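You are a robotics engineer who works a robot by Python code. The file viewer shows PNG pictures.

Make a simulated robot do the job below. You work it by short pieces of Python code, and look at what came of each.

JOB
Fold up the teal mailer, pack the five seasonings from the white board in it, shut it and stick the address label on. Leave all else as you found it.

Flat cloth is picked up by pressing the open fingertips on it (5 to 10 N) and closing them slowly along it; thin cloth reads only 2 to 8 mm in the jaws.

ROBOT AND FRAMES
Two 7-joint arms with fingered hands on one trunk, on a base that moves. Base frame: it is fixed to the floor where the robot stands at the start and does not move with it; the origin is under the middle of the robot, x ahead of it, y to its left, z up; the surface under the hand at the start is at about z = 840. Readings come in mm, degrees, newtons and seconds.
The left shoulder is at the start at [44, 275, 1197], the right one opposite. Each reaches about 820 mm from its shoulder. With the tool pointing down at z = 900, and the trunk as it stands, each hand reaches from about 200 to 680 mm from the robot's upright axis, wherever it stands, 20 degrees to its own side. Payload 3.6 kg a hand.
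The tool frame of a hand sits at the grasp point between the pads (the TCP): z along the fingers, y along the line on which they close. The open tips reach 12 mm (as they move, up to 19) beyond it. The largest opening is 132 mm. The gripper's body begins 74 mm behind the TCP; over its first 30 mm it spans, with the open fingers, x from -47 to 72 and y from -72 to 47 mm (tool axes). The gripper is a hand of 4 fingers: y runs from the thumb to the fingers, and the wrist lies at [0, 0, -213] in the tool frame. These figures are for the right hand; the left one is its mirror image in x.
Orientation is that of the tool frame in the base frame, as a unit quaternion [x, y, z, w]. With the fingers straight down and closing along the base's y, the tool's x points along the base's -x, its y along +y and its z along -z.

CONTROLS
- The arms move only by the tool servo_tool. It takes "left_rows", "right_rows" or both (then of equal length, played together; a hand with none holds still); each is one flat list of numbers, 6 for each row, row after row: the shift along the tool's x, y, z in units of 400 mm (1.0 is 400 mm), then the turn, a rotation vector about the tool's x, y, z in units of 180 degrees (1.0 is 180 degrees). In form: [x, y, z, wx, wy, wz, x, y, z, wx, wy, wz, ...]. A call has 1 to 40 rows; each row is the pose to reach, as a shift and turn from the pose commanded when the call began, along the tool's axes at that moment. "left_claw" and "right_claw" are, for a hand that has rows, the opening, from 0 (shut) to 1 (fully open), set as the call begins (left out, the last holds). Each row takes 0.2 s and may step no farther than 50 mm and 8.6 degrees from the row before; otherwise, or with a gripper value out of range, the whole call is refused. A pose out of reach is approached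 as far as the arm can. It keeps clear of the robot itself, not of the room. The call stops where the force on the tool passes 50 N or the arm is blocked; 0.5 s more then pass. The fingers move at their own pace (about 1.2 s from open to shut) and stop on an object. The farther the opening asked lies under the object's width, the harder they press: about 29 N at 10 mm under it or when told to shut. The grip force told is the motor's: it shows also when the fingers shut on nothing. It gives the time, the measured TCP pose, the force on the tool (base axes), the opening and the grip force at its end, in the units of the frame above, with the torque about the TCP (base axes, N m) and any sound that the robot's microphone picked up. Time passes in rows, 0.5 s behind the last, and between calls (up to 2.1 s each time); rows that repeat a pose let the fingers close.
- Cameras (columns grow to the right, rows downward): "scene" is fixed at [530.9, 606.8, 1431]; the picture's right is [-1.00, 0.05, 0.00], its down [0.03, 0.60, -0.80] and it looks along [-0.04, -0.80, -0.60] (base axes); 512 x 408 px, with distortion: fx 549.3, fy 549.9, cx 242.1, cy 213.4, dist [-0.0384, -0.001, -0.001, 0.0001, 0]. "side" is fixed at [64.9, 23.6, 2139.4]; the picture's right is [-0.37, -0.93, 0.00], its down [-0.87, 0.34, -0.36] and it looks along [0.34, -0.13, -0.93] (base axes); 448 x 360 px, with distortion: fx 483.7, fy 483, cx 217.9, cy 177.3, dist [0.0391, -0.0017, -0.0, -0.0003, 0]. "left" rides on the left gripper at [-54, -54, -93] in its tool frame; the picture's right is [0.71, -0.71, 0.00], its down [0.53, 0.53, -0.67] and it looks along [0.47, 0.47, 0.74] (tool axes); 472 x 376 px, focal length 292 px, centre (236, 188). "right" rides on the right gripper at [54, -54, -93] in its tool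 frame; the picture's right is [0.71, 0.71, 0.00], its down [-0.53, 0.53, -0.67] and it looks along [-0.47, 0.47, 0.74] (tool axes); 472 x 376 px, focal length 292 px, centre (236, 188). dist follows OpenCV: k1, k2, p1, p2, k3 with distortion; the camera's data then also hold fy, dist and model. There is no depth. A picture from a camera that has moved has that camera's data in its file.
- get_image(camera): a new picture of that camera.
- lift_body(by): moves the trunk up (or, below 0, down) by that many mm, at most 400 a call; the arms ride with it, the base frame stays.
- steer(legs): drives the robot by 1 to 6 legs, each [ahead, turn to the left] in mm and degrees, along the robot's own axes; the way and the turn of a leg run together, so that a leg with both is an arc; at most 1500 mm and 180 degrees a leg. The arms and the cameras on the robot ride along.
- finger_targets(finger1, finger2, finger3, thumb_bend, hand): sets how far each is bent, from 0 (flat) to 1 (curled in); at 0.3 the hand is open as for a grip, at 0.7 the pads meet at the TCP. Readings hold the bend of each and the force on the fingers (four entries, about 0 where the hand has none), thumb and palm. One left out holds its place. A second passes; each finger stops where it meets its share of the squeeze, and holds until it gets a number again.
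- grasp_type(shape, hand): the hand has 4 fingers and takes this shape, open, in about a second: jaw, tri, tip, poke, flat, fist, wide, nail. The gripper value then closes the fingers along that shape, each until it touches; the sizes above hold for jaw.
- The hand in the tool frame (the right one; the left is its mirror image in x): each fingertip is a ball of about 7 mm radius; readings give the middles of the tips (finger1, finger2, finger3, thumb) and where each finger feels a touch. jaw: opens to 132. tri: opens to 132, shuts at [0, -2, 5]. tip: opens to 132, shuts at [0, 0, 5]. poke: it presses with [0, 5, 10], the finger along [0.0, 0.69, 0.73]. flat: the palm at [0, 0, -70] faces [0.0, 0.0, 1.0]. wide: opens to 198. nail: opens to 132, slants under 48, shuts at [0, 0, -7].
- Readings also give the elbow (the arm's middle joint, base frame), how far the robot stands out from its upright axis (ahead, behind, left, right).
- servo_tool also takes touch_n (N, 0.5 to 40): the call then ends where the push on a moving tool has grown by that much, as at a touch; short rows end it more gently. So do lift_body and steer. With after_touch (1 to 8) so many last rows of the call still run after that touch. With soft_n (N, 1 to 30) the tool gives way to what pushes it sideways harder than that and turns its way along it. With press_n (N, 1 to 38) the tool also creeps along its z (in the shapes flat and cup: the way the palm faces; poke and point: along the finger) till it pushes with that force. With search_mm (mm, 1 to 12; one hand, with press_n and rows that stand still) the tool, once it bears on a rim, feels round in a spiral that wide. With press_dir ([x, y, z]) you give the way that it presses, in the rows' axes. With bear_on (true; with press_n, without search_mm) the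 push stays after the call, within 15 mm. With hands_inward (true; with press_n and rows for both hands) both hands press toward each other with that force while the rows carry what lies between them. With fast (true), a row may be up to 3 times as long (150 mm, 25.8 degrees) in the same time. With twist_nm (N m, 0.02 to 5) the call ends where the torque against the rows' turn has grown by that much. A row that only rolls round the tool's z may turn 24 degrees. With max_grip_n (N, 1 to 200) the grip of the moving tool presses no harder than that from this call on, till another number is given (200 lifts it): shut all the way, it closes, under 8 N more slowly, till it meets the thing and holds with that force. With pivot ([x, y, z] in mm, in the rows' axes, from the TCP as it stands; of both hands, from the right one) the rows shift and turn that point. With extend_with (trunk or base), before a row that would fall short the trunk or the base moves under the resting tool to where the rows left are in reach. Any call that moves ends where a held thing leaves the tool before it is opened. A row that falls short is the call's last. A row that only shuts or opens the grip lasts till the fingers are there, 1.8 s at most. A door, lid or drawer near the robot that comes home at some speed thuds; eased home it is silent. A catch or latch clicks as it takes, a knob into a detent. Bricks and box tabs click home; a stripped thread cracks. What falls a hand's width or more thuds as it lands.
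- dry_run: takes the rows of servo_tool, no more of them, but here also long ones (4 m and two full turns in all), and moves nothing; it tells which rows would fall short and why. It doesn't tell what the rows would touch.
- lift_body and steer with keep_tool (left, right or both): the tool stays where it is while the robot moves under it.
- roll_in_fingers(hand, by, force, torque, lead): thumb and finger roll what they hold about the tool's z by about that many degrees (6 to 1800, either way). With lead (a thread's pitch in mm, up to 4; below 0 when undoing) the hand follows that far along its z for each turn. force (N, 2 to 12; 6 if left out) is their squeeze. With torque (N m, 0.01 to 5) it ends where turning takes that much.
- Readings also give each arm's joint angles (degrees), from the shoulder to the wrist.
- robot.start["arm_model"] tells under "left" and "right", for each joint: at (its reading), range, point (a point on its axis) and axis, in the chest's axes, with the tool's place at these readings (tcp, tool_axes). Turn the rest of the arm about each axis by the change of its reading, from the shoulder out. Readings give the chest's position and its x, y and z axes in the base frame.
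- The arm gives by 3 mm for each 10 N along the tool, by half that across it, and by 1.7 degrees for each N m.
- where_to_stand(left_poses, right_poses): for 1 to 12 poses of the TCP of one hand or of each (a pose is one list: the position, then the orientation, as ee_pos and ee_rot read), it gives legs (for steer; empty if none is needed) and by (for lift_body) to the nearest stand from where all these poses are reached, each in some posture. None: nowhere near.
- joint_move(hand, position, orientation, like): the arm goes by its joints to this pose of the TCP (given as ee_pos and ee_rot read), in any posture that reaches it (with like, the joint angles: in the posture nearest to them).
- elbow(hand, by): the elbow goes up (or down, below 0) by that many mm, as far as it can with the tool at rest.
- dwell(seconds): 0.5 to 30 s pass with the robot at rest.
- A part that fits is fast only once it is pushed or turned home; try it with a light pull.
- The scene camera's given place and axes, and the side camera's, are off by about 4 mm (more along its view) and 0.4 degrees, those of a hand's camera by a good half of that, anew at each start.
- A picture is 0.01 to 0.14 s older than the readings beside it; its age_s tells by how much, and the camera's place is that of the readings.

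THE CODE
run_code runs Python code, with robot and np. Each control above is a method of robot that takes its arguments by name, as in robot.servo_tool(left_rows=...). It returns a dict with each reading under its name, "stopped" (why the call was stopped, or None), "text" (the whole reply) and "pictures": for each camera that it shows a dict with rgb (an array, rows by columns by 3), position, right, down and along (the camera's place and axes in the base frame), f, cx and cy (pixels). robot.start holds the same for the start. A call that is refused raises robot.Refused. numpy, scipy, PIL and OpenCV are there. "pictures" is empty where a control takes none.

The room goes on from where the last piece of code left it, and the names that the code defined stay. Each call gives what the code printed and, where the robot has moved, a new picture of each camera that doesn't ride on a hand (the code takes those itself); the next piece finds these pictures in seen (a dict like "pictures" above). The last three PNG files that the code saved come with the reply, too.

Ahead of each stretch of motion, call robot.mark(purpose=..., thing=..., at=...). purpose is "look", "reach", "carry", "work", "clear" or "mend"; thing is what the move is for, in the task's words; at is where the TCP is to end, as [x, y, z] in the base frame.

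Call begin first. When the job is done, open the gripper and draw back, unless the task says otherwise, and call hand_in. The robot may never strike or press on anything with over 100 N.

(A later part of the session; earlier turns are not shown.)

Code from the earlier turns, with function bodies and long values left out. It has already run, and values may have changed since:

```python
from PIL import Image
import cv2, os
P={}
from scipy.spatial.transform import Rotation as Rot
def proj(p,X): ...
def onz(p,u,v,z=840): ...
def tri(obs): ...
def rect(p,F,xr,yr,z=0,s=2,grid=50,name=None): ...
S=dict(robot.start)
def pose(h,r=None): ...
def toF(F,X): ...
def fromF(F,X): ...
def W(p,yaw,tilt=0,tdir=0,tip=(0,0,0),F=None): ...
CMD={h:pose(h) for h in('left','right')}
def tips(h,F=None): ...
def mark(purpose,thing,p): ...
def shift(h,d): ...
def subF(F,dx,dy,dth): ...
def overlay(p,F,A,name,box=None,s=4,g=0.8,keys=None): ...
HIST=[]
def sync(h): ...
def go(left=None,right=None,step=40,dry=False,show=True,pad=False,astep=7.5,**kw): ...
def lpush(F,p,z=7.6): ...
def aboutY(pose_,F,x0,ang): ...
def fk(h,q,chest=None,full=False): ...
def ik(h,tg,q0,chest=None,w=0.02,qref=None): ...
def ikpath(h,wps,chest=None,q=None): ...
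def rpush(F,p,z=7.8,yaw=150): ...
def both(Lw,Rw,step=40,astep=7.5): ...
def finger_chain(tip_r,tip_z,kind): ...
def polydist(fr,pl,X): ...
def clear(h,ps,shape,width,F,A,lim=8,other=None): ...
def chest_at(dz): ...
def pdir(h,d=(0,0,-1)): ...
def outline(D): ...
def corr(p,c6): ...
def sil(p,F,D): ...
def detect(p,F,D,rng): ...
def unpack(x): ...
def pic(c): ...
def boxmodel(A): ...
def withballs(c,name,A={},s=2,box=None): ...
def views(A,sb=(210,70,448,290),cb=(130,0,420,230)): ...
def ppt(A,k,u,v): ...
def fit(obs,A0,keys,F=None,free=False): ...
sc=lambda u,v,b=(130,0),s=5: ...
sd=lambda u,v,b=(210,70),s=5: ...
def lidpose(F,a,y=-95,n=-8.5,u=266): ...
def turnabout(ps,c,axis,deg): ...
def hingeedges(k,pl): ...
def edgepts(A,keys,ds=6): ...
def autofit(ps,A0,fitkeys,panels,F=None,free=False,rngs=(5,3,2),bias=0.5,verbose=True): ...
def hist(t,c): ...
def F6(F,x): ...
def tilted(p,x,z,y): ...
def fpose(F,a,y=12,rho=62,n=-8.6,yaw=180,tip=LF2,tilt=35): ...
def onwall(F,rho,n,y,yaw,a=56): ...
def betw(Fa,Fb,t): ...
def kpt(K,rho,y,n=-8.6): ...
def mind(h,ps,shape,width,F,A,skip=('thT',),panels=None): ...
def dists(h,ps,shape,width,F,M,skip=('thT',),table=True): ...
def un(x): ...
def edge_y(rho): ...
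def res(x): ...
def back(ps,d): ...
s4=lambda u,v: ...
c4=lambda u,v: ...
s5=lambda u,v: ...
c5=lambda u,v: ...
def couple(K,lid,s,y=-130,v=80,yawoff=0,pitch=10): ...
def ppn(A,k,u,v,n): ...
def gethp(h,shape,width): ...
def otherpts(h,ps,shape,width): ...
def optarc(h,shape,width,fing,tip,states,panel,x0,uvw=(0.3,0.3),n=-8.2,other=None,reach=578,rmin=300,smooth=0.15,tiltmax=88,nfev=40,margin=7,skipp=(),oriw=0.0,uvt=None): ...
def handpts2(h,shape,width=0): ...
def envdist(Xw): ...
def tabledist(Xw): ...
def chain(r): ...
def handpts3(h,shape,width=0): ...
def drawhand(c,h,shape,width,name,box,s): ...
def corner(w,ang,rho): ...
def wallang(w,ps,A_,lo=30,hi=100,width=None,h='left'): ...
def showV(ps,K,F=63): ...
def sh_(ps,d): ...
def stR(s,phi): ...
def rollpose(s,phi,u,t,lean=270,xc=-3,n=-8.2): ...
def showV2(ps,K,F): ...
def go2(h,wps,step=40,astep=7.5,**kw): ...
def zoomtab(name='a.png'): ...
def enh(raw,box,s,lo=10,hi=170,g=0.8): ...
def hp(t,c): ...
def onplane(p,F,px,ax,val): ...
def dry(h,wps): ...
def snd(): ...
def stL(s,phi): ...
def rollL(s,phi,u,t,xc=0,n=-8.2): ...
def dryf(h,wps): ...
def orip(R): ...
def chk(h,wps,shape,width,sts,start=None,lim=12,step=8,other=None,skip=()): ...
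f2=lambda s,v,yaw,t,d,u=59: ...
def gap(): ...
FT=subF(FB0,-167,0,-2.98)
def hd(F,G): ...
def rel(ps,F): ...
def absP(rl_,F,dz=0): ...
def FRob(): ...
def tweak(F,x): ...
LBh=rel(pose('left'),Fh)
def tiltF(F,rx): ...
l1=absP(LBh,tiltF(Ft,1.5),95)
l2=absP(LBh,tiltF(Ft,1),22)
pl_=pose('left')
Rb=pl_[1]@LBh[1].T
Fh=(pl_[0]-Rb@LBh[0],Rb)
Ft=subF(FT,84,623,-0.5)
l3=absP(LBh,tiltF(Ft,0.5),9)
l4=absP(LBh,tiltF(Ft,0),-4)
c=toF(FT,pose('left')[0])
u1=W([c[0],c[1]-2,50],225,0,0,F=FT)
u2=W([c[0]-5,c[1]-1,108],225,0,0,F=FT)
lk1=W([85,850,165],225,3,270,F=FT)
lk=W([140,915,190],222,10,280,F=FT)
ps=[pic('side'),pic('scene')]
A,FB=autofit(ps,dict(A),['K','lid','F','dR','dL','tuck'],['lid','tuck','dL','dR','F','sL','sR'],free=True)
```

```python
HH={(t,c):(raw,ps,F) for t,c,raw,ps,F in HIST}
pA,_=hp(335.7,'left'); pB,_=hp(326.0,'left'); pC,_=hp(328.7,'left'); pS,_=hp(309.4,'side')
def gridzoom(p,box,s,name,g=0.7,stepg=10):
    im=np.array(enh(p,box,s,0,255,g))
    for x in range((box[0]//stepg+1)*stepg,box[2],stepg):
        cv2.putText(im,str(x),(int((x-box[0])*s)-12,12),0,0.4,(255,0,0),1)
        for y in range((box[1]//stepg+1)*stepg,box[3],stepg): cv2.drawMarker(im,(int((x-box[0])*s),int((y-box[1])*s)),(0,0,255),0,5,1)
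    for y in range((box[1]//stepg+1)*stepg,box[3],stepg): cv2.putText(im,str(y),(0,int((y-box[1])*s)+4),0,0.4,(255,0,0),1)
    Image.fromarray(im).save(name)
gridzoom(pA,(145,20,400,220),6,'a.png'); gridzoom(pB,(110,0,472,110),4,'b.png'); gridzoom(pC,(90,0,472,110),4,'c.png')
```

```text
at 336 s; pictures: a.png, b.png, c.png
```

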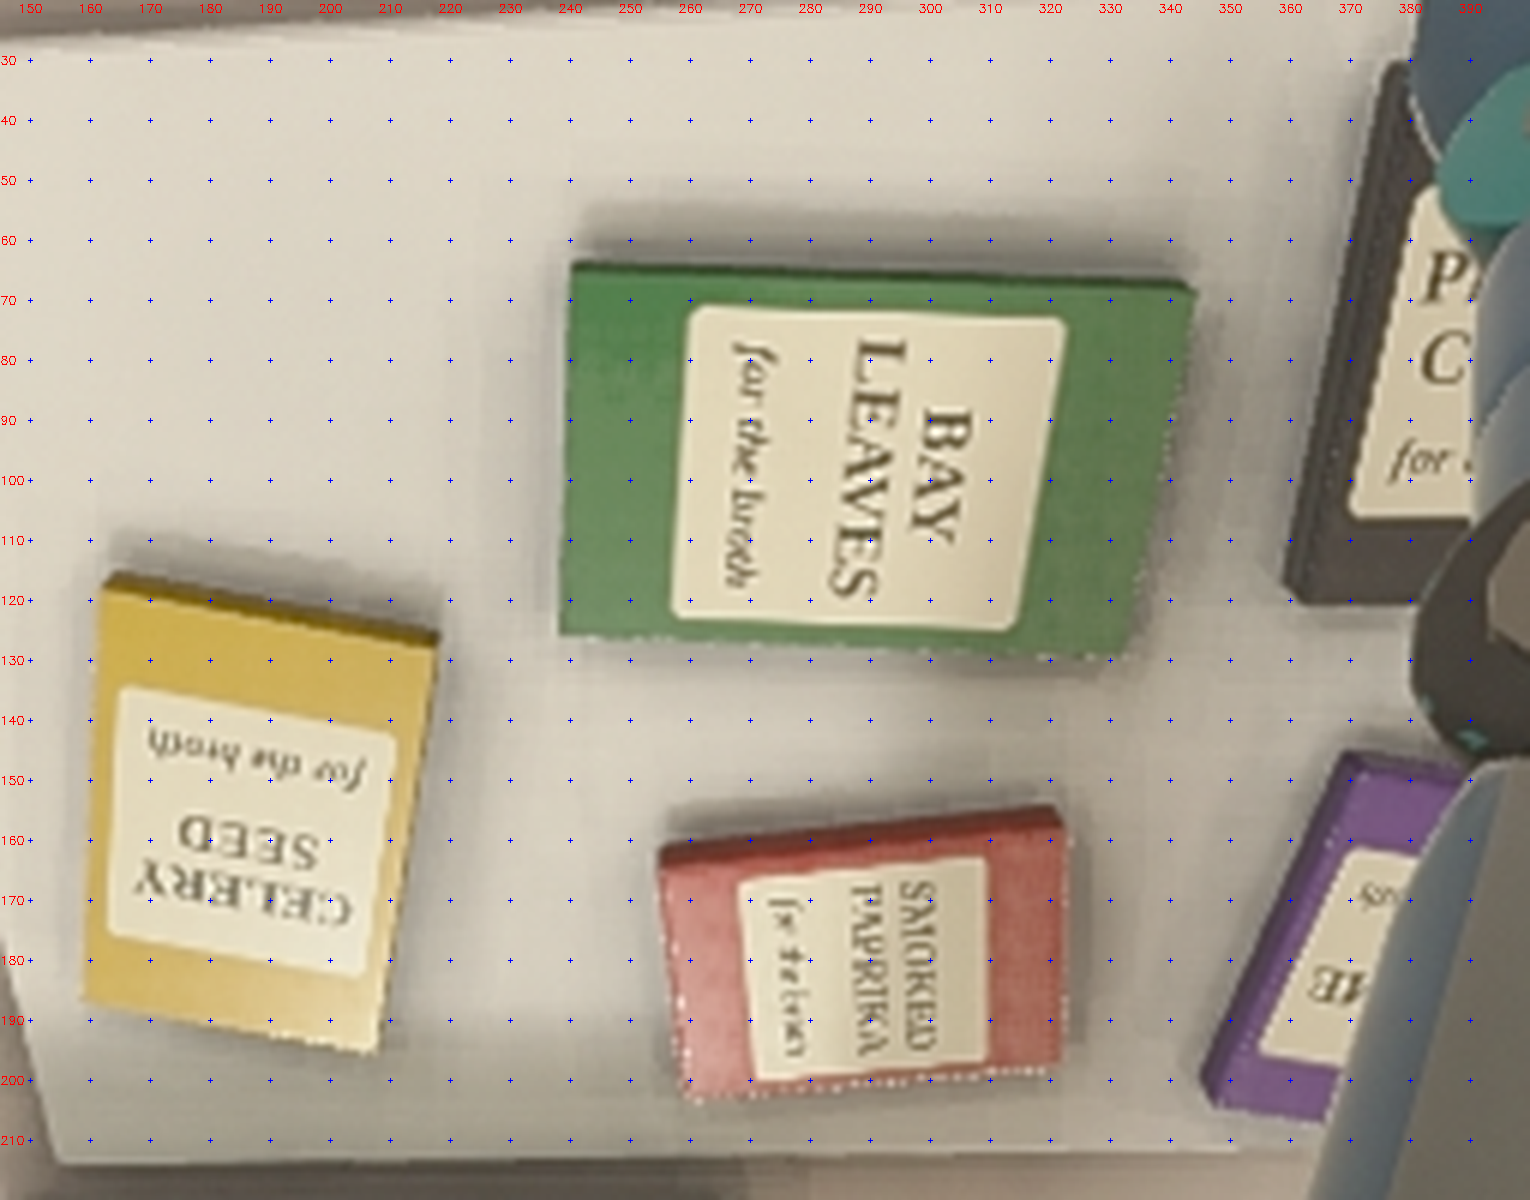

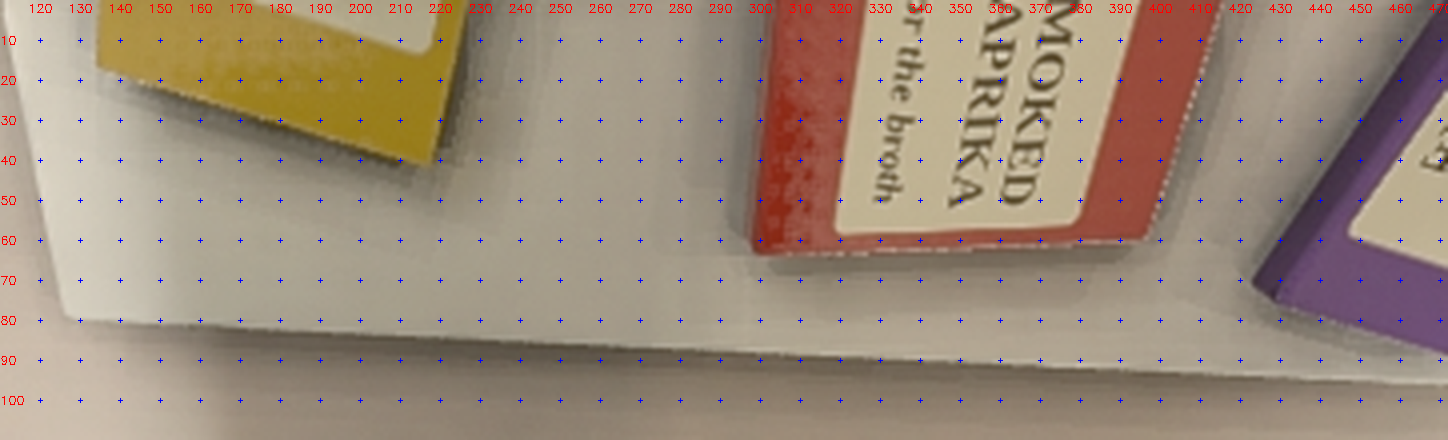

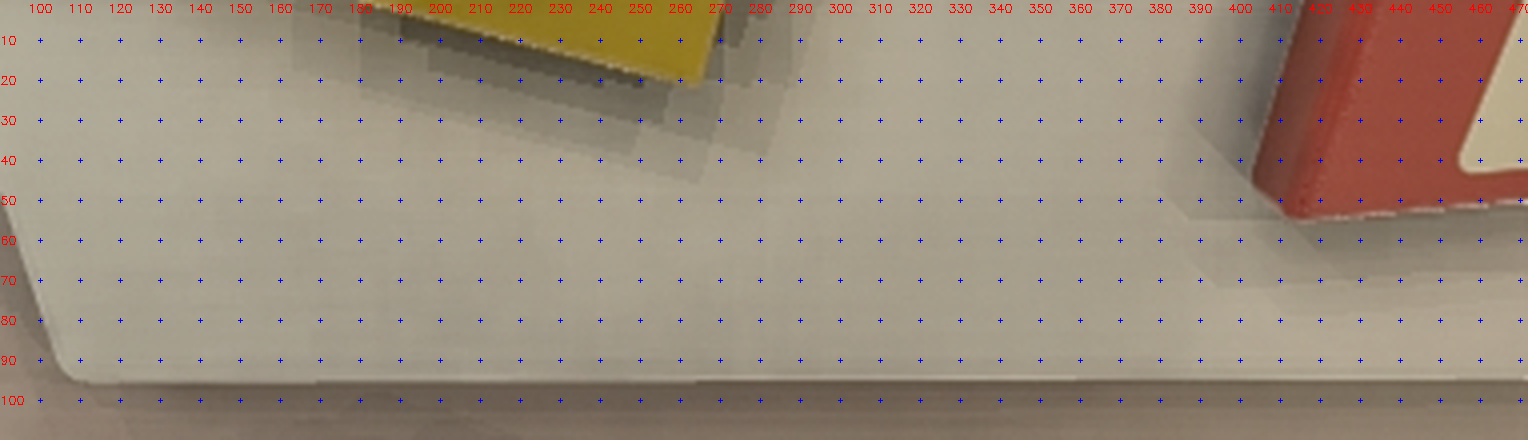

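```python
def T(obs):
    X,res=tri(obs); return toF(FT,X).round(1),[r.tolist() for r in res]
print('board corner',T([(pA,154.8,213.7),(pB,126.5,79.5),(pC,105.5,95)]))
print('yel',T([(pA,207.8,195.5),(pB,217.5,41.3),(pC,264.7,22)]))
print('yel2',T([(pA,158.5,186.2),(pB,134,16.3)]))
print('red top',T([(pA,258.7,203.5),(pB,299.5,63.5),(pC,414,55)]))
print('red2',T([(pA,321.8,198.2),(pB,396.5,59.8)]))
print('pur top',T([(pA,347.3,204.3),(pB,428.8,75.5)]),'bot',T([(pA,345,200),(pB,423,70.5)]))
print('red label',T([(pA,271,200),(pB,319,58.5),(pC,454.5,43.5)]))
print('side', T([(pA,207.8,195.5),(pS,112/6,100+664/6)]), T([(pA,158.5,186.2),(pS,66/6,100+770/6)]), T([(pA,154.8,213.7),(pS,170/6,100+820/6)]))
```

```text
board corner (array([ 29.7, 762.1,  15.3]), [[-0.7, 0.1], [0.3, -0.5], [1.6, 0.8]])
yel (array([ 98.4, 794.4,  24.1]), [[-0.9, -0.6], [0.2, 0.7], [2.4, 1.0]])
yel2 (array([ 45.2, 806.5,  23.7]), [[-0.4, -0.0], [0.7, 0.2]])
red top (array([155.9, 783.3,  24.8]), [[-0.1, -0.7], [-0.8, 0.4], [1.7, 1.5]])
red2 (array([224.4, 789.7,  25.9]), [[-0.4, -0.4], [0.6, 0.7]])
pur top (array([254. , 779.6,  23.9]), [[-0.3, -0.3], [0.5, 0.5]]) bot (array([253.3, 780.3,  16.1]), [[-0.5, -0.4], [0.6, 0.7]])
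red label (array([169.5, 787.3,  24.1]), [[-0.2, -0.6], [-0.3, 0.4], [1.1, 1.4]])
side (array([ 97.5, 791.8,  20.5]), [[-1.1, -0.4], [0.3, -0.4]]) (array([ 45.1, 803.9,  20.3]), [[0.8, 0.3], [-0.2, 0.3]]) (array([ 27.5, 757.4,   8.8]), [[-0.2, -0.1], [0.1, -0.1]])
at 336 s; pictures: none, as the robot has not moved
```

```python
def onT(p,px,z): return toF(FT,onz(p,*px,z=840+z))[:2]
def rectfit(c):
    c=np.array(c); ctr=c.mean(0); e=[c[(i+1)%4]-c[i] for i in range(4)]; a=(e[0]-e[2])/2; b=(e[1]-e[3])/2
    if np.linalg.norm(a)<np.linalg.norm(b): a,b=b,a
    return ctr.round(1),round(np.linalg.norm(a),1),round(np.linalg.norm(b),1),round(np.degrees(np.arctan2(a[1],a[0]))%180,1)
PK={}
for n,px in dict(green=[(240.3,65.7),(344.3,68.7),(333,129.6),(238.2,125.5)],yellow=[(161.8,118),(218,127.7),(207.8,195.5),(158.5,186.2)],red=[(254.8,164.3),(322.5,158),(321.8,198.2),(258.7,203.5)]).items():
    c=[onT(pA,q,23.5) for q in px]; PK[n]=rectfit(c); print(n,np.round(c).tolist(),PK[n])
print('purple',[onT(pA,q,23.5).round() for q in[(371,149),(347.3,204.3),(366,207)]],'black',[onT(pA,q,23.5).round() for q in[(379.5,30.5),(362,120.5),(381,120.7)]])
print('purple side',[onT(pS,(u/6,100+v/6),21).round() for u,v in[(107,235),(242,266),(206,350),(68,318)]])
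rect(pA,FT,(0,380),(730,1030),z=23.5,s=3,grid=20,name='a.png')
```

```text
green [[140.0, 928.0], [230.0, 922.0], [227.0, 867.0], [136.0, 874.0]] (array([183.4, 897.6]), np.float64(90.2), np.float64(54.5), np.float64(176.1))
yellow [[63.0, 883.0], [117.0, 872.0], [99.0, 793.0], [46.0, 806.0]] (array([ 81.2, 838.7]), np.float64(79.9), np.float64(54.9), np.float64(77.3))
red [[152.0, 831.0], [221.0, 837.0], [226.0, 788.0], [156.0, 781.0]] (array([188.6, 809.3]), np.float64(69.4), np.float64(49.9), np.float64(4.9))
purple [array([267., 846.]), array([255., 779.]), array([276., 775.])] black [array([253., 950.]), array([253., 875.]), array([270., 875.])]
purple side [array([312., 835.]), array([298., 767.]), array([253., 777.]), array([267., 845.])]
at 336 s; pictures: a.png
```

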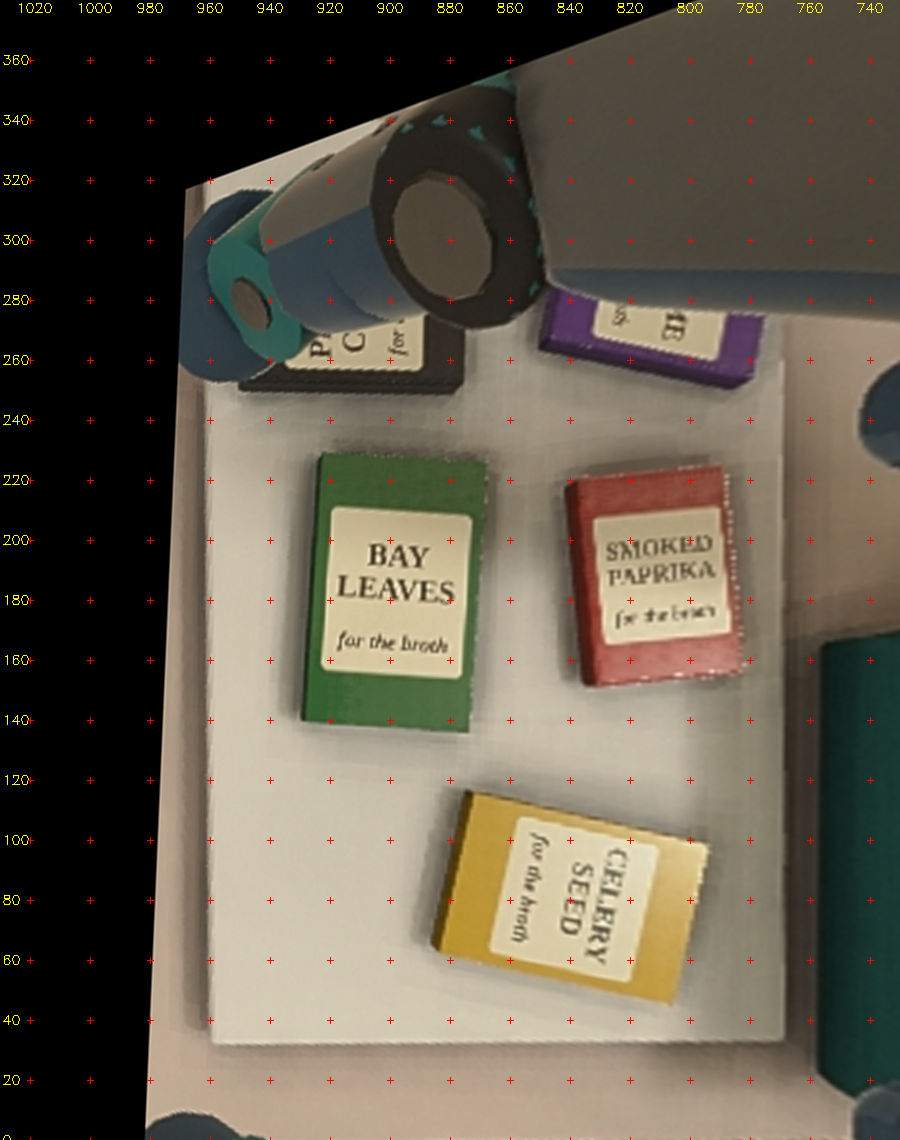

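```python
def claw(r): return 2*(r-7)/132
def balls(p,name,s=2,h='left',dz=None):
    im=np.array(enh(p,(0,0,472,376),s,0,255,0.75))
    for t in tips(h,FT):
        for z,col in ([(t[2],(255,255,0))]+([(dz,(255,0,0))] if dz else [])):
            for a in np.linspace(0,2*np.pi,30):
                q=proj(p,fromF(FT,[t[0]+7*np.cos(a),t[1]+7*np.sin(a),z]))*s; cv2.circle(im,(int(q[0]),int(q[1])),1,col,-1)
    Image.fromarray(im).save(name)
g=W([183.4,897.6,52],221.1,F=FT)
chk('left',[sh_(g,[0,0,40]),sh_(g,[0,0,-25])],'jaw',102,A,lim=25); print(dryf('left',[g,sh_(g,[0,0,-25])]))
mark('reach','bay leaves',sh_(g,[0,0,-25])[0])
go(left=[sh_(g,[-8,3,45]),g],step=35,left_claw=claw(58))
pic('left'); im=rect(P['left'],FT,(90,330),(770,980),z=23.5,s=4,grid=20)
for t in tips('left',FT): cv2.circle(im,(int((980-t[1])*4),int((330-t[0])*4)),28,(255,0,0),1)
Image.fromarray(im).save('a.png'); balls(P['left'],'b.png',dz=22)
```

```text
0 [ 95. 280.  92.] 
1 [ 95. 280.  27.] table/f1T:15 table/f2T:15 table/f3T:15 table/thT:15 table/f1c:24 table/f2c:24 table/f3c:24
every row is in reach
t 337.9 stopped None
left tcpB [ 96.8 281.6  50.6] F_B [-1.  -1.   0.6] w 100.8 ff [0.0, 0.0, 0.0, 0.1, 0.0, 0.0] err [ 1.5  1.1 -1.4] roterr [-0.1 -0.1  0.2]
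   tips [[58.1, 324.3, 46.1], [54.6, 243.7, 45.1], [135.4, 238.6, 46.3], [139.7, 319.8, 45.3]] q [60.9, 45.8, -67.6, 84.3, -105.2, 80.7, 89.7]
at 338 s; pictures: scene, side, a.png, b.png
```

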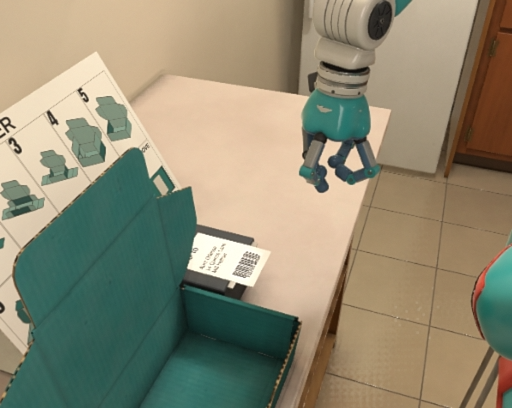

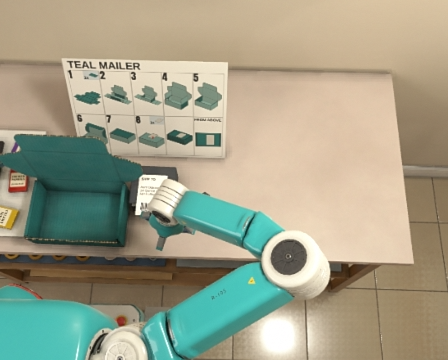

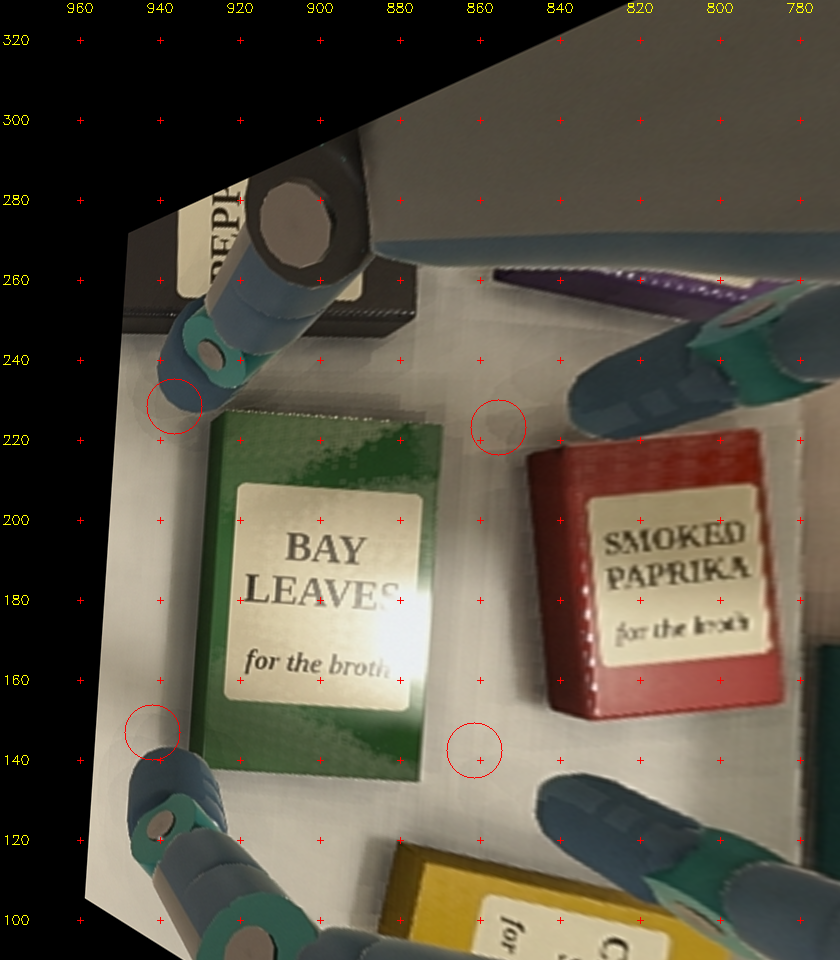

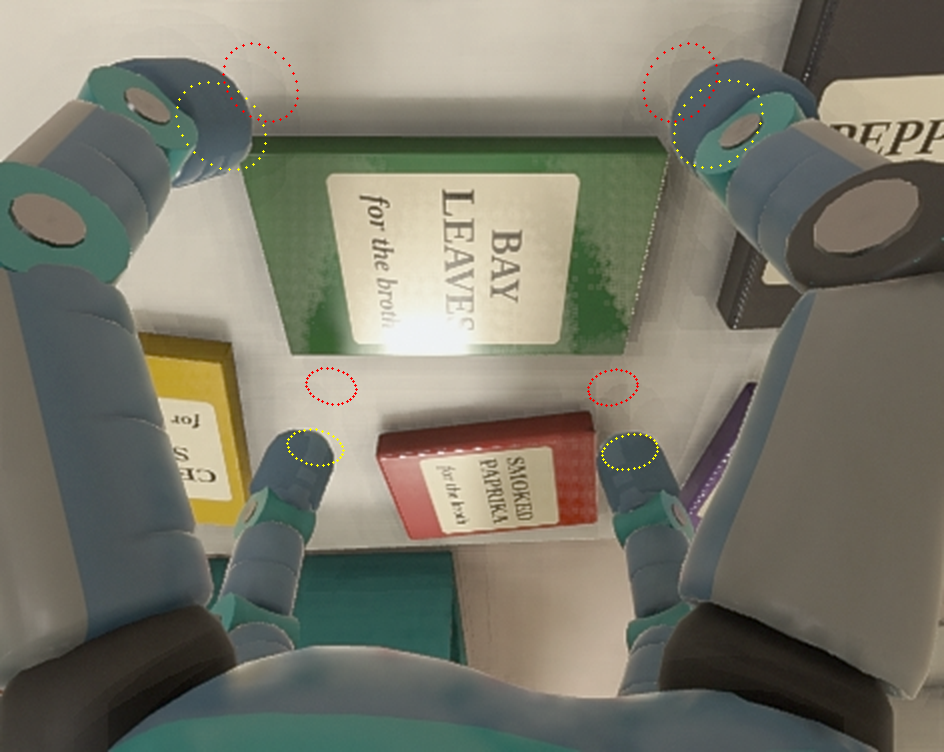

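```python
def shT(ps,d): return (ps[0]+FT[1]@np.array(d,float),ps[1])
g2=shT(g,[-3.2,1,-17]); g3=shT(g,[-3.2,1,-32])
go(left=[g2+(12,),g3+(3,)],touch_n=3); print(toF(FT,pose('left')[0]))
r=go(left=[CMD['left']]*5,left_claw=0.0,max_grip_n=12,press_n=2.5,press_dir=pdir('left')); print(toF(FT,pose('left')[0]),S['left_gripper_force'])
```

```text
t 340.1 stopped stopped in row 7 (left hand): the force on the tool changed by as much as was asked; the commanded pose now lies on the row's line, as far along as the tool got
left tcpB [ 94.  280.1  24.8] F_B [0.2 0.8 2.1] w 100.7 ff [0.5, 2.1, 0.0, 0.0, 0.1, 0.1] err [0.  0.1 0.6] roterr [0. 0. 0.]
   tips [[55.4, 323.7, 20.1], [50.8, 241.6, 19.6], [132.6, 237.2, 20.4], [136.9, 318.4, 19.4]] q [58.8, 44.4, -68.7, 82.3, -106.9, 78.1, 88.9]
  >> left_touch: [[-60.2, -0.8, 13.0], [-0.7, 60.9, 11.8], -, -]
[182.2 897.3  24.8]
t 341.6 stopped None
left tcpB [ 93.1 281.8  24.3] F_B [-0.1  0.6  2.1] w 77.7 ff [7.1, 5.5, 4.8, 0.0, 3.6, 0.1] err [-0.   0.1  0.6] roterr [0. 0. 0.]
   tips [[63.0, 315.2, 18.9], [60.1, 251.9, 19.4], [120.7, 250.6, 19.4], [128.0, 313.1, 19.6]] q [58.9, 44.4, -68.7, 82.3, -107.0, 78.3, 89.0]
  >> left_touch: [[-43.4, 2.3, 6.1], [-3.0, 41.8, 5.4], [39.8, -4.0, 5.9], [3.2, -44.0, 4.7]]
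[181.2 898.9  24.3] 11.4
at 342 s; pictures: scene, side
```

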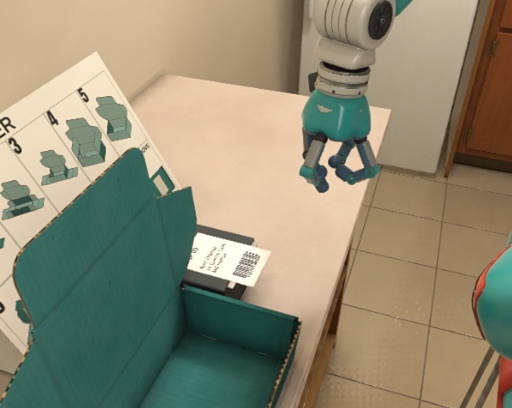

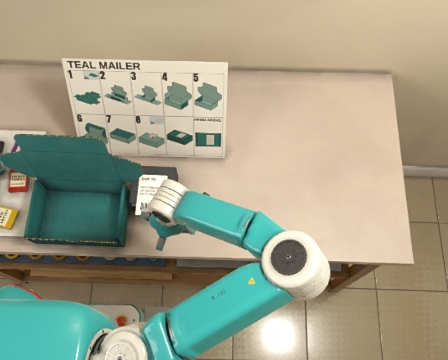

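```python
def carry(name,dest,yaw,zb,via=None,run=True):
    """dest (x,y) in FB, zb = height of what the packet is laid on"""
    sync('left'); c=toF(FB,CMD['left'][0]); y0=orip(CMD['left'][1])[0]; ym=lambda t:y0+(yaw-y0)*t
    w=[shift('left',[0,0,14])+(14,)]
    if via is None: via=[(c[0]-10,c[1]+3,70),(15,max(235,min(c[1],260)),114)] if c[0]>40 else [(c[0],c[1]-8,85)]
    for i,v in enumerate(via): w.append(W(v,ym(0.3*(i+1)/len(via)))+(45,))
    w+=[W([8,125,120],ym(0.7))+(45,)]
    if dest[1]<20: w+=[W([dest[0],dest[1]+25,110],yaw)+(45,)]
    w+=[W([dest[0],dest[1]+(4 if dest[1]<20 else 2),78 if dest[1]<20 else 100],yaw)+(35,),W([dest[0],dest[1],zb+12+7],yaw)+(30,)]
    chk('left',w,'jaw',S['left_grip_width']+6,A,lim=10,skip=('table','base')); d=dryf('left',w); print(d)
    if run and 'every' in d:
        mark('carry',name,W([dest[0],dest[1],zb+12],yaw)[0]); go(left=w); snd()
    return w
w=carry('bay leaves',(10,-48),225,2.7)
pic('left'); withballs('left','c.png',A,2)
```

```text
0 [ 93. 282.  38.] 
1 [ 83. 285.  70.] 
2 [ 15. 260. 114.] 
3 [  8. 125. 120.] 
4 [ 10. -23. 110.] 
5 [ 10. -44.  78.] 
6 [ 10. -48.  22.] 
every row is in reach
t 345.3 stopped None
left tcpB [ 10.4 -48.2  21.3] F_B [-0.9  0.  -0.2] w 71.3 ff [12.5, 12.4, 7.2, 0.0, 6.5, 0.0] err [ 0.4 -0.2 -0.4] roterr [0.2 0.2 0.1]
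   tips [[-21.2, -17.3, 17.0], [-20.2, -78.7, 16.2], [37.2, -74.8, 15.1], [41.0, -18.3, 16.7]] q [71.2, -1.6, -76.1, 61.4, -111.7, 81.5, 119.7]
  >> left_touch: [[-41.6, 3.1, 5.2], [-3.1, 41.3, 5.3], [37.6, -1.8, 5.7], [1.2, -42.7, 4.7]]
['time: 345.3', 'stops so far: 1, the hardest at 54 N']
at 345 s; pictures: scene, side, c.png
```

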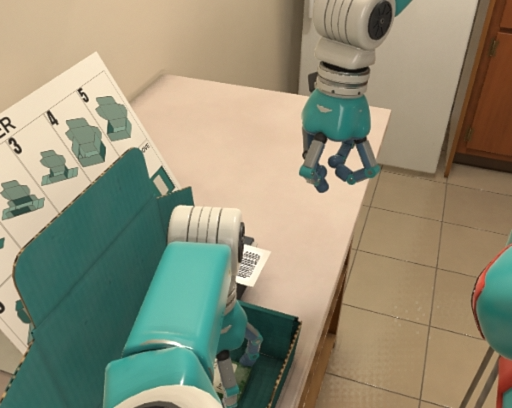

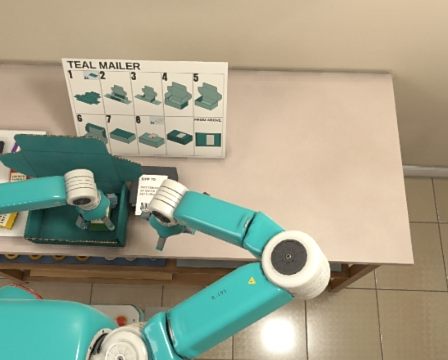

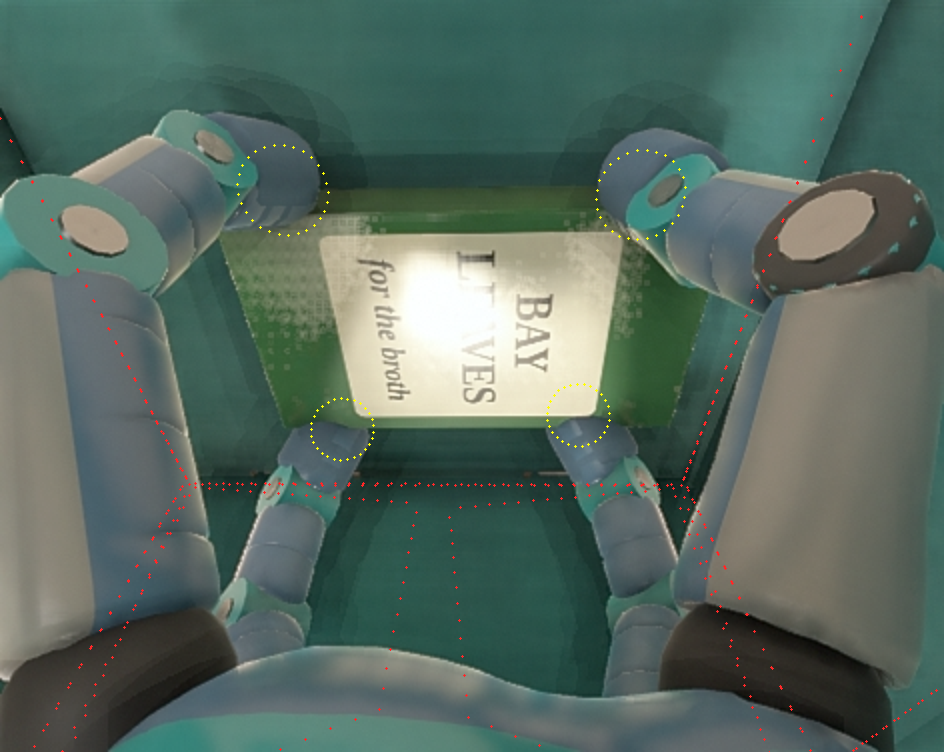

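```python
def place(name,z,r_open):
    c=toF(FB,CMD['left'][0]); y=orip(CMD['left'][1])[0]
    q=W([c[0],c[1],z],y); mark('carry',name,q[0]); go(left=[q],step=4,touch_n=2.5,show=False); print('down',toF(FB,pose('left')[0]),np.array(S['left_contact_force'])@FB[1],S['stopped'])
def leave(r_open,nxt,name,yaw,zh=52,run=True):
    """open, rise out of the box and go above nxt (x,y in FT)"""
    c=toF(FB,CMD['left'][0]); y0=orip(CMD['left'][1])[0]; g=W([nxt[0],nxt[1],zh],yaw,F=FT); t=toF(FB,g[0]); yg=orip(g[1])[0]; ym=lambda s:y0+(yg-y0)*s
    w=[shift('left',[0,0,0.5]),shift('left',[0,0,3]),W([c[0],c[1]+(6 if c[1]<20 else 0),65],y0)+(35,),W([c[0]-2,c[1]+(40 if c[1]<20 else 8),108],ym(0.1))+(45,),W([6,130,114],ym(0.3))+(45,)]
    if t[0]>40: w+=[W([20,max(250,min(t[1],270)),105],ym(0.6))+(45,),W([0.75*t[0]+5,max(t[1],262),88],ym(0.9))+(45,)]
    else: w+=[W([t[0],t[1]-15,100],ym(0.8))+(45,)]
    w+=[g+(35,)]
    chk('left',w[1:],'jaw',2*(r_open-7),A,lim=10,skip=('table','base')); d=dryf('left',w+[sh_(g,[0,0,24-zh])]); print(d)
    if run and 'every' in d:
        mark('clear',name[0],w[3][0]); go(left=w[:4],left_claw=claw(r_open),show=False)
        pic('left'); enh(P['left'],(0,0,472,376),2,0,255,0.7).save('c.png')
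        mark('reach',name[1],sh_(g,[0,0,24-zh])[0]); go(left=w[4:]); snd()
    return g,w
def topview(xr,yr,name='a.png'):
    pic('left'); im=rect(P['left'],FT,xr,yr,z=23,s=4,grid=20)
    for t in tips('left',FT): cv2.circle(im,(int((yr[1]-t[1])*4),int((xr[1]-t[0])*4)),28,(255,0,0),1)
    Image.fromarray(im).save(name); print('TCP',toF(FT,pose('left')[0]))
place('bay leaves',15,55)
g,w=leave(55,(277,912.5),('bay leaves','peppercorns'),225)
if np.linalg.norm(pose('left')[0]-g[0])<10: topview((180,380),(740,1000))
```

```text
down [ 10.6 -48.1  14.4] [-0.2  0.6 -1.1] None
0 [ 10. -48.  18.] 
1 [ 10. -42.  65.] 
2 [  8.  -8. 108.] 
3 [  6. 130. 114.] 
4 [ 20. 270. 105.] 
5 [147. 296.  88.] 
6 [189. 296.  52.] 
every row is in reach
t 352.5 stopped None
left tcpB [189.2 295.4  52. ] F_B [-0.1 -0.5  1.4] w 96.2 ff [0.0, 0.0, 0.0, 0.0, 0.1, 0.0] err [ 0.5 -1.   0. ] roterr [-0.1  0.1 -0.2]
   tips [[149.8, 334.1, 47.0], [150.0, 256.0, 47.7], [228.0, 256.9, 46.4], [226.8, 333.5, 46.1]] q [68.6, 31.7, -67.2, 47.3, -101.4, 79.5, 71.3]
['time: 352.5', 'stops so far: 1, the hardest at 54 N']
TCP [277.5 911.5  52. ]
at 352 s; pictures: scene, side, c.png, a.png
```

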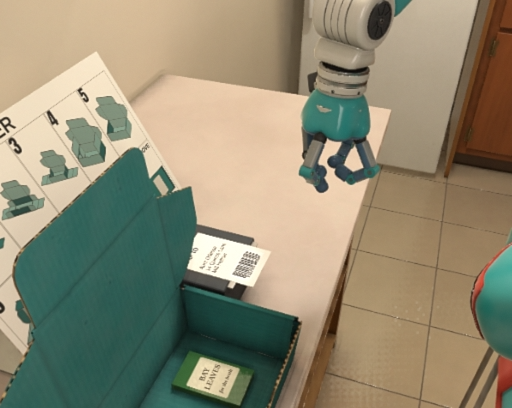

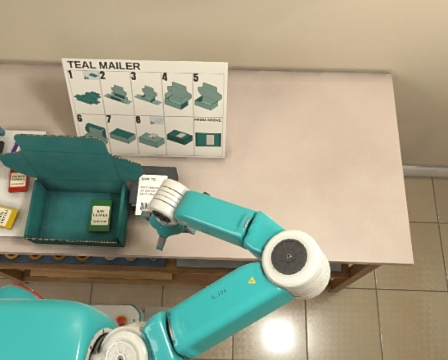

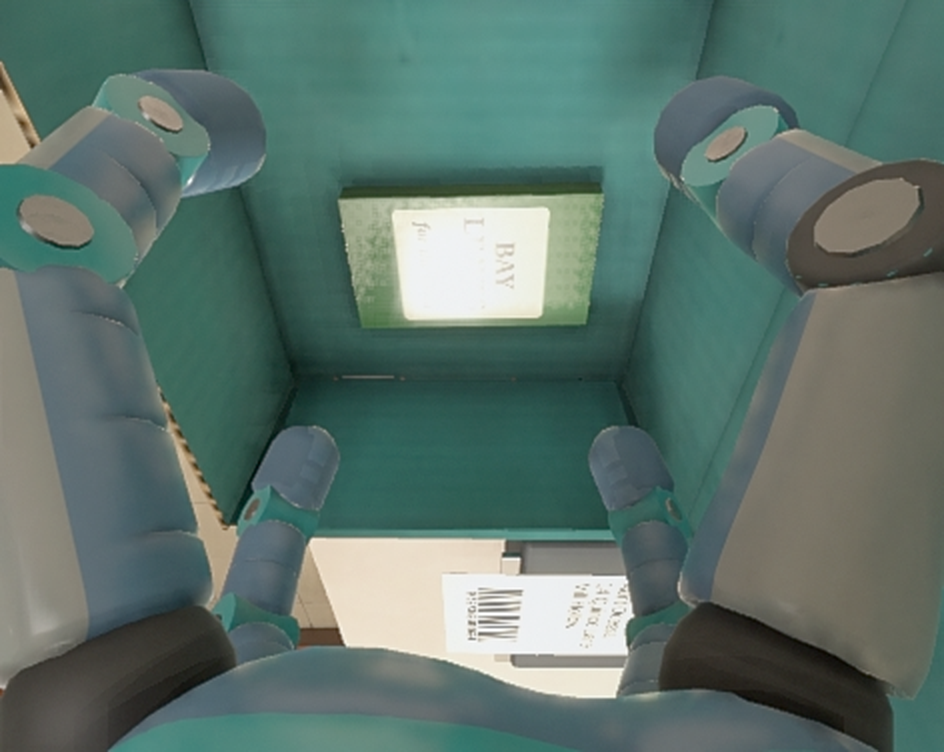

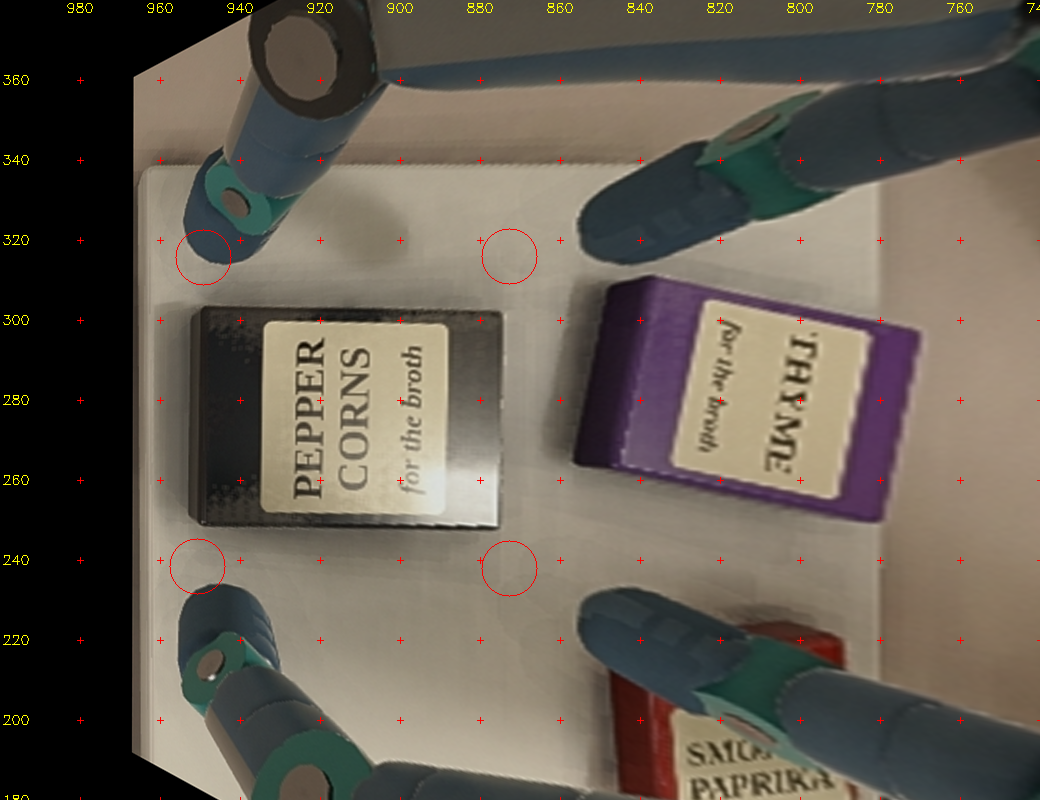

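```python
def pick(name,ctr,yaw,gn=10,rows=5):
    e=toF(FT,pose('left')[0])-toF(FT,CMD['left'][0]); e[2]=0
    q1=W(np.array([ctr[0],ctr[1],31])-0.5*e,yaw,F=FT); q2=shT(q1,[0,0,-11]); mark('reach',name,shT(q1,[0,0,-6.5])[0])
    go(left=[q1+(14,)],show=False)  if False else None
    go(left=[q1+(12,),q2+(3,)],touch_n=3,show=False); z=toF(FT,pose('left')[0]); print('touch',z,S['left_finger forces'])
    if z[2]>28: print('too high'); return False
    go(left=[CMD['left']]*rows,left_claw=0.0,max_grip_n=gn,press_n=2.5,press_dir=pdir('left')); print(S['left_gripper_force'])
    return min(np.array(S['left_finger forces'])[[0,1,2,4]])>0.8
if pick('peppercorns',(275.7,912),225):
    w=carry('peppercorns',(10,47),225,2.7)
    pic('left'); withballs('left','c.png',A,2)
```

```text
touch [275.7 912.1  23.8] [1.0, 0.6, 1.1, 0.0, 0.0, 0.1]
t 356.4 stopped None
left tcpB [187.5 296.1  23.9] F_B [0.  0.2 1.5] w 76.2 ff [8.3, 8.6, 10.4, 0.0, 7.9, 0.1] err [0. 0. 0.] roterr [0. 0. 0.]
   tips [[156.1, 327.2, 18.9], [155.7, 264.2, 18.8], [219.3, 264.9, 18.5], [219.8, 329.1, 19.2]] q [66.9, 29.5, -67.9, 43.7, -102.1, 76.5, 69.8]
  >> left_touch: [[-41.0, -3.1, 4.1], [3.0, 41.8, 4.3], [41.9, 2.1, 6.6], [-2.8, -43.0, 5.0]]
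9.6
0 [188. 296.  38.] 
1 [178. 299.  70.] 
2 [ 15. 260. 114.] 
3 [  8. 125. 120.] 
4 [ 10.  49. 100.] 
5 [10. 47. 22.] 
every row is in reach
t 360.1 stopped None
left tcpB [10.6 46.8 20.4] F_B [0.3 0.1 0.1] w 75.8 ff [8.3, 9.7, 9.7, 0.1, 8.2, 0.0] err [ 0.6 -0.2 -1.3] roterr [ 0.3 -0.1 -0. ]
   tips [[-20.6, 78.2, 15.7], [-20.7, 15.5, 15.6], [42.2, 15.5, 14.7], [43.1, 79.7, 16.0]] q [66.0, 16.4, -76.4, 83.1, -113.3, 83.1, 122.4]
  >> left_touch: [[-41.0, -2.5, 4.7], [2.9, 41.0, 5.1], [42.3, 2.8, 5.0], [-2.9, -43.1, 4.5]]
['time: 360.1', 'stops so far: 1, the hardest at 54 N']
at 360 s; pictures: scene, side, c.png
```

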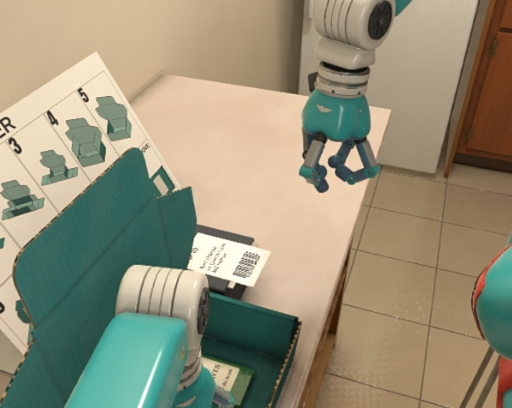

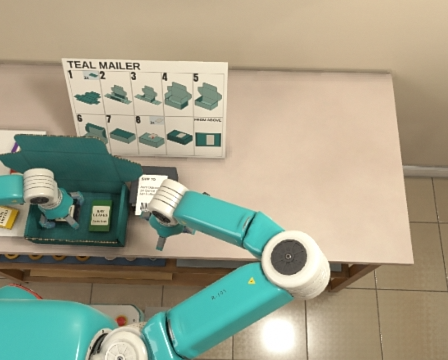

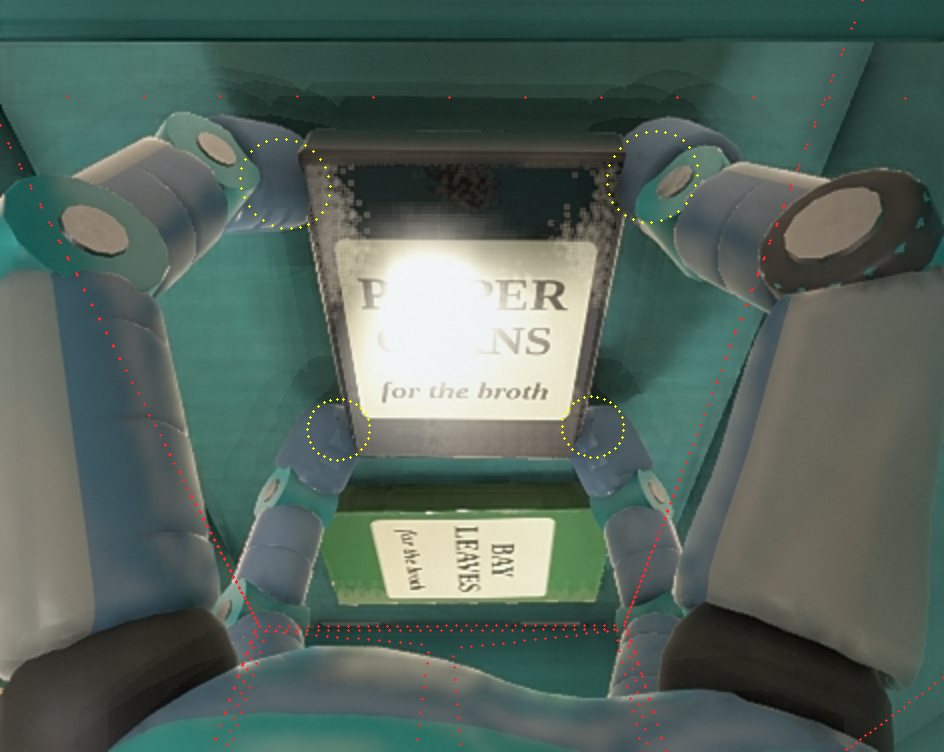

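```python
place('peppercorns',15.3,51)
g,w=leave(51,(280.5,808),('peppercorns','thyme'),213)
if np.linalg.norm(pose('left')[0]-g[0])<10: topview((140,380),(700,900))
```

```text
down [10.2 47.7 17.5] [-0.1 -0.4 -0.2] stopped in row 2 (left hand): the force on the tool changed by as much as was asked; the commanded pose now lies on the row's line, as far along as the tool got
0 [10. 48. 20.] 
1 [10. 48. 65.] 
2 [  8.  56. 108.] 
3 [  6. 130. 114.] 
4 [ 20. 250. 105.] 
5 [150. 262.  88.] 
6 [193. 192.  52.] 
every row is in reach
t 366.2 stopped None
left tcpB [192.8 191.4  49.3] F_B [0.4 0.6 0.4] w 88.2 ff [0.1, 0.0, 0.0, 0.1, 0.0, 0.0] err [-0.5 -0.5 -2.7] roterr [ 0.1 -0.   0.1]
   tips [[163.7, 233.6, 44.6], [149.4, 162.6, 44.2], [220.8, 148.5, 44.1], [234.9, 219.7, 43.6]] q [73.6, 17.2, -69.4, 36.6, -102.1, 78.8, 64.7]
['time: 366.2', 'stops so far: 1, the hardest at 54 N']
TCP [280.  807.5  49.3]
at 366 s; pictures: scene, side, c.png, a.png
```

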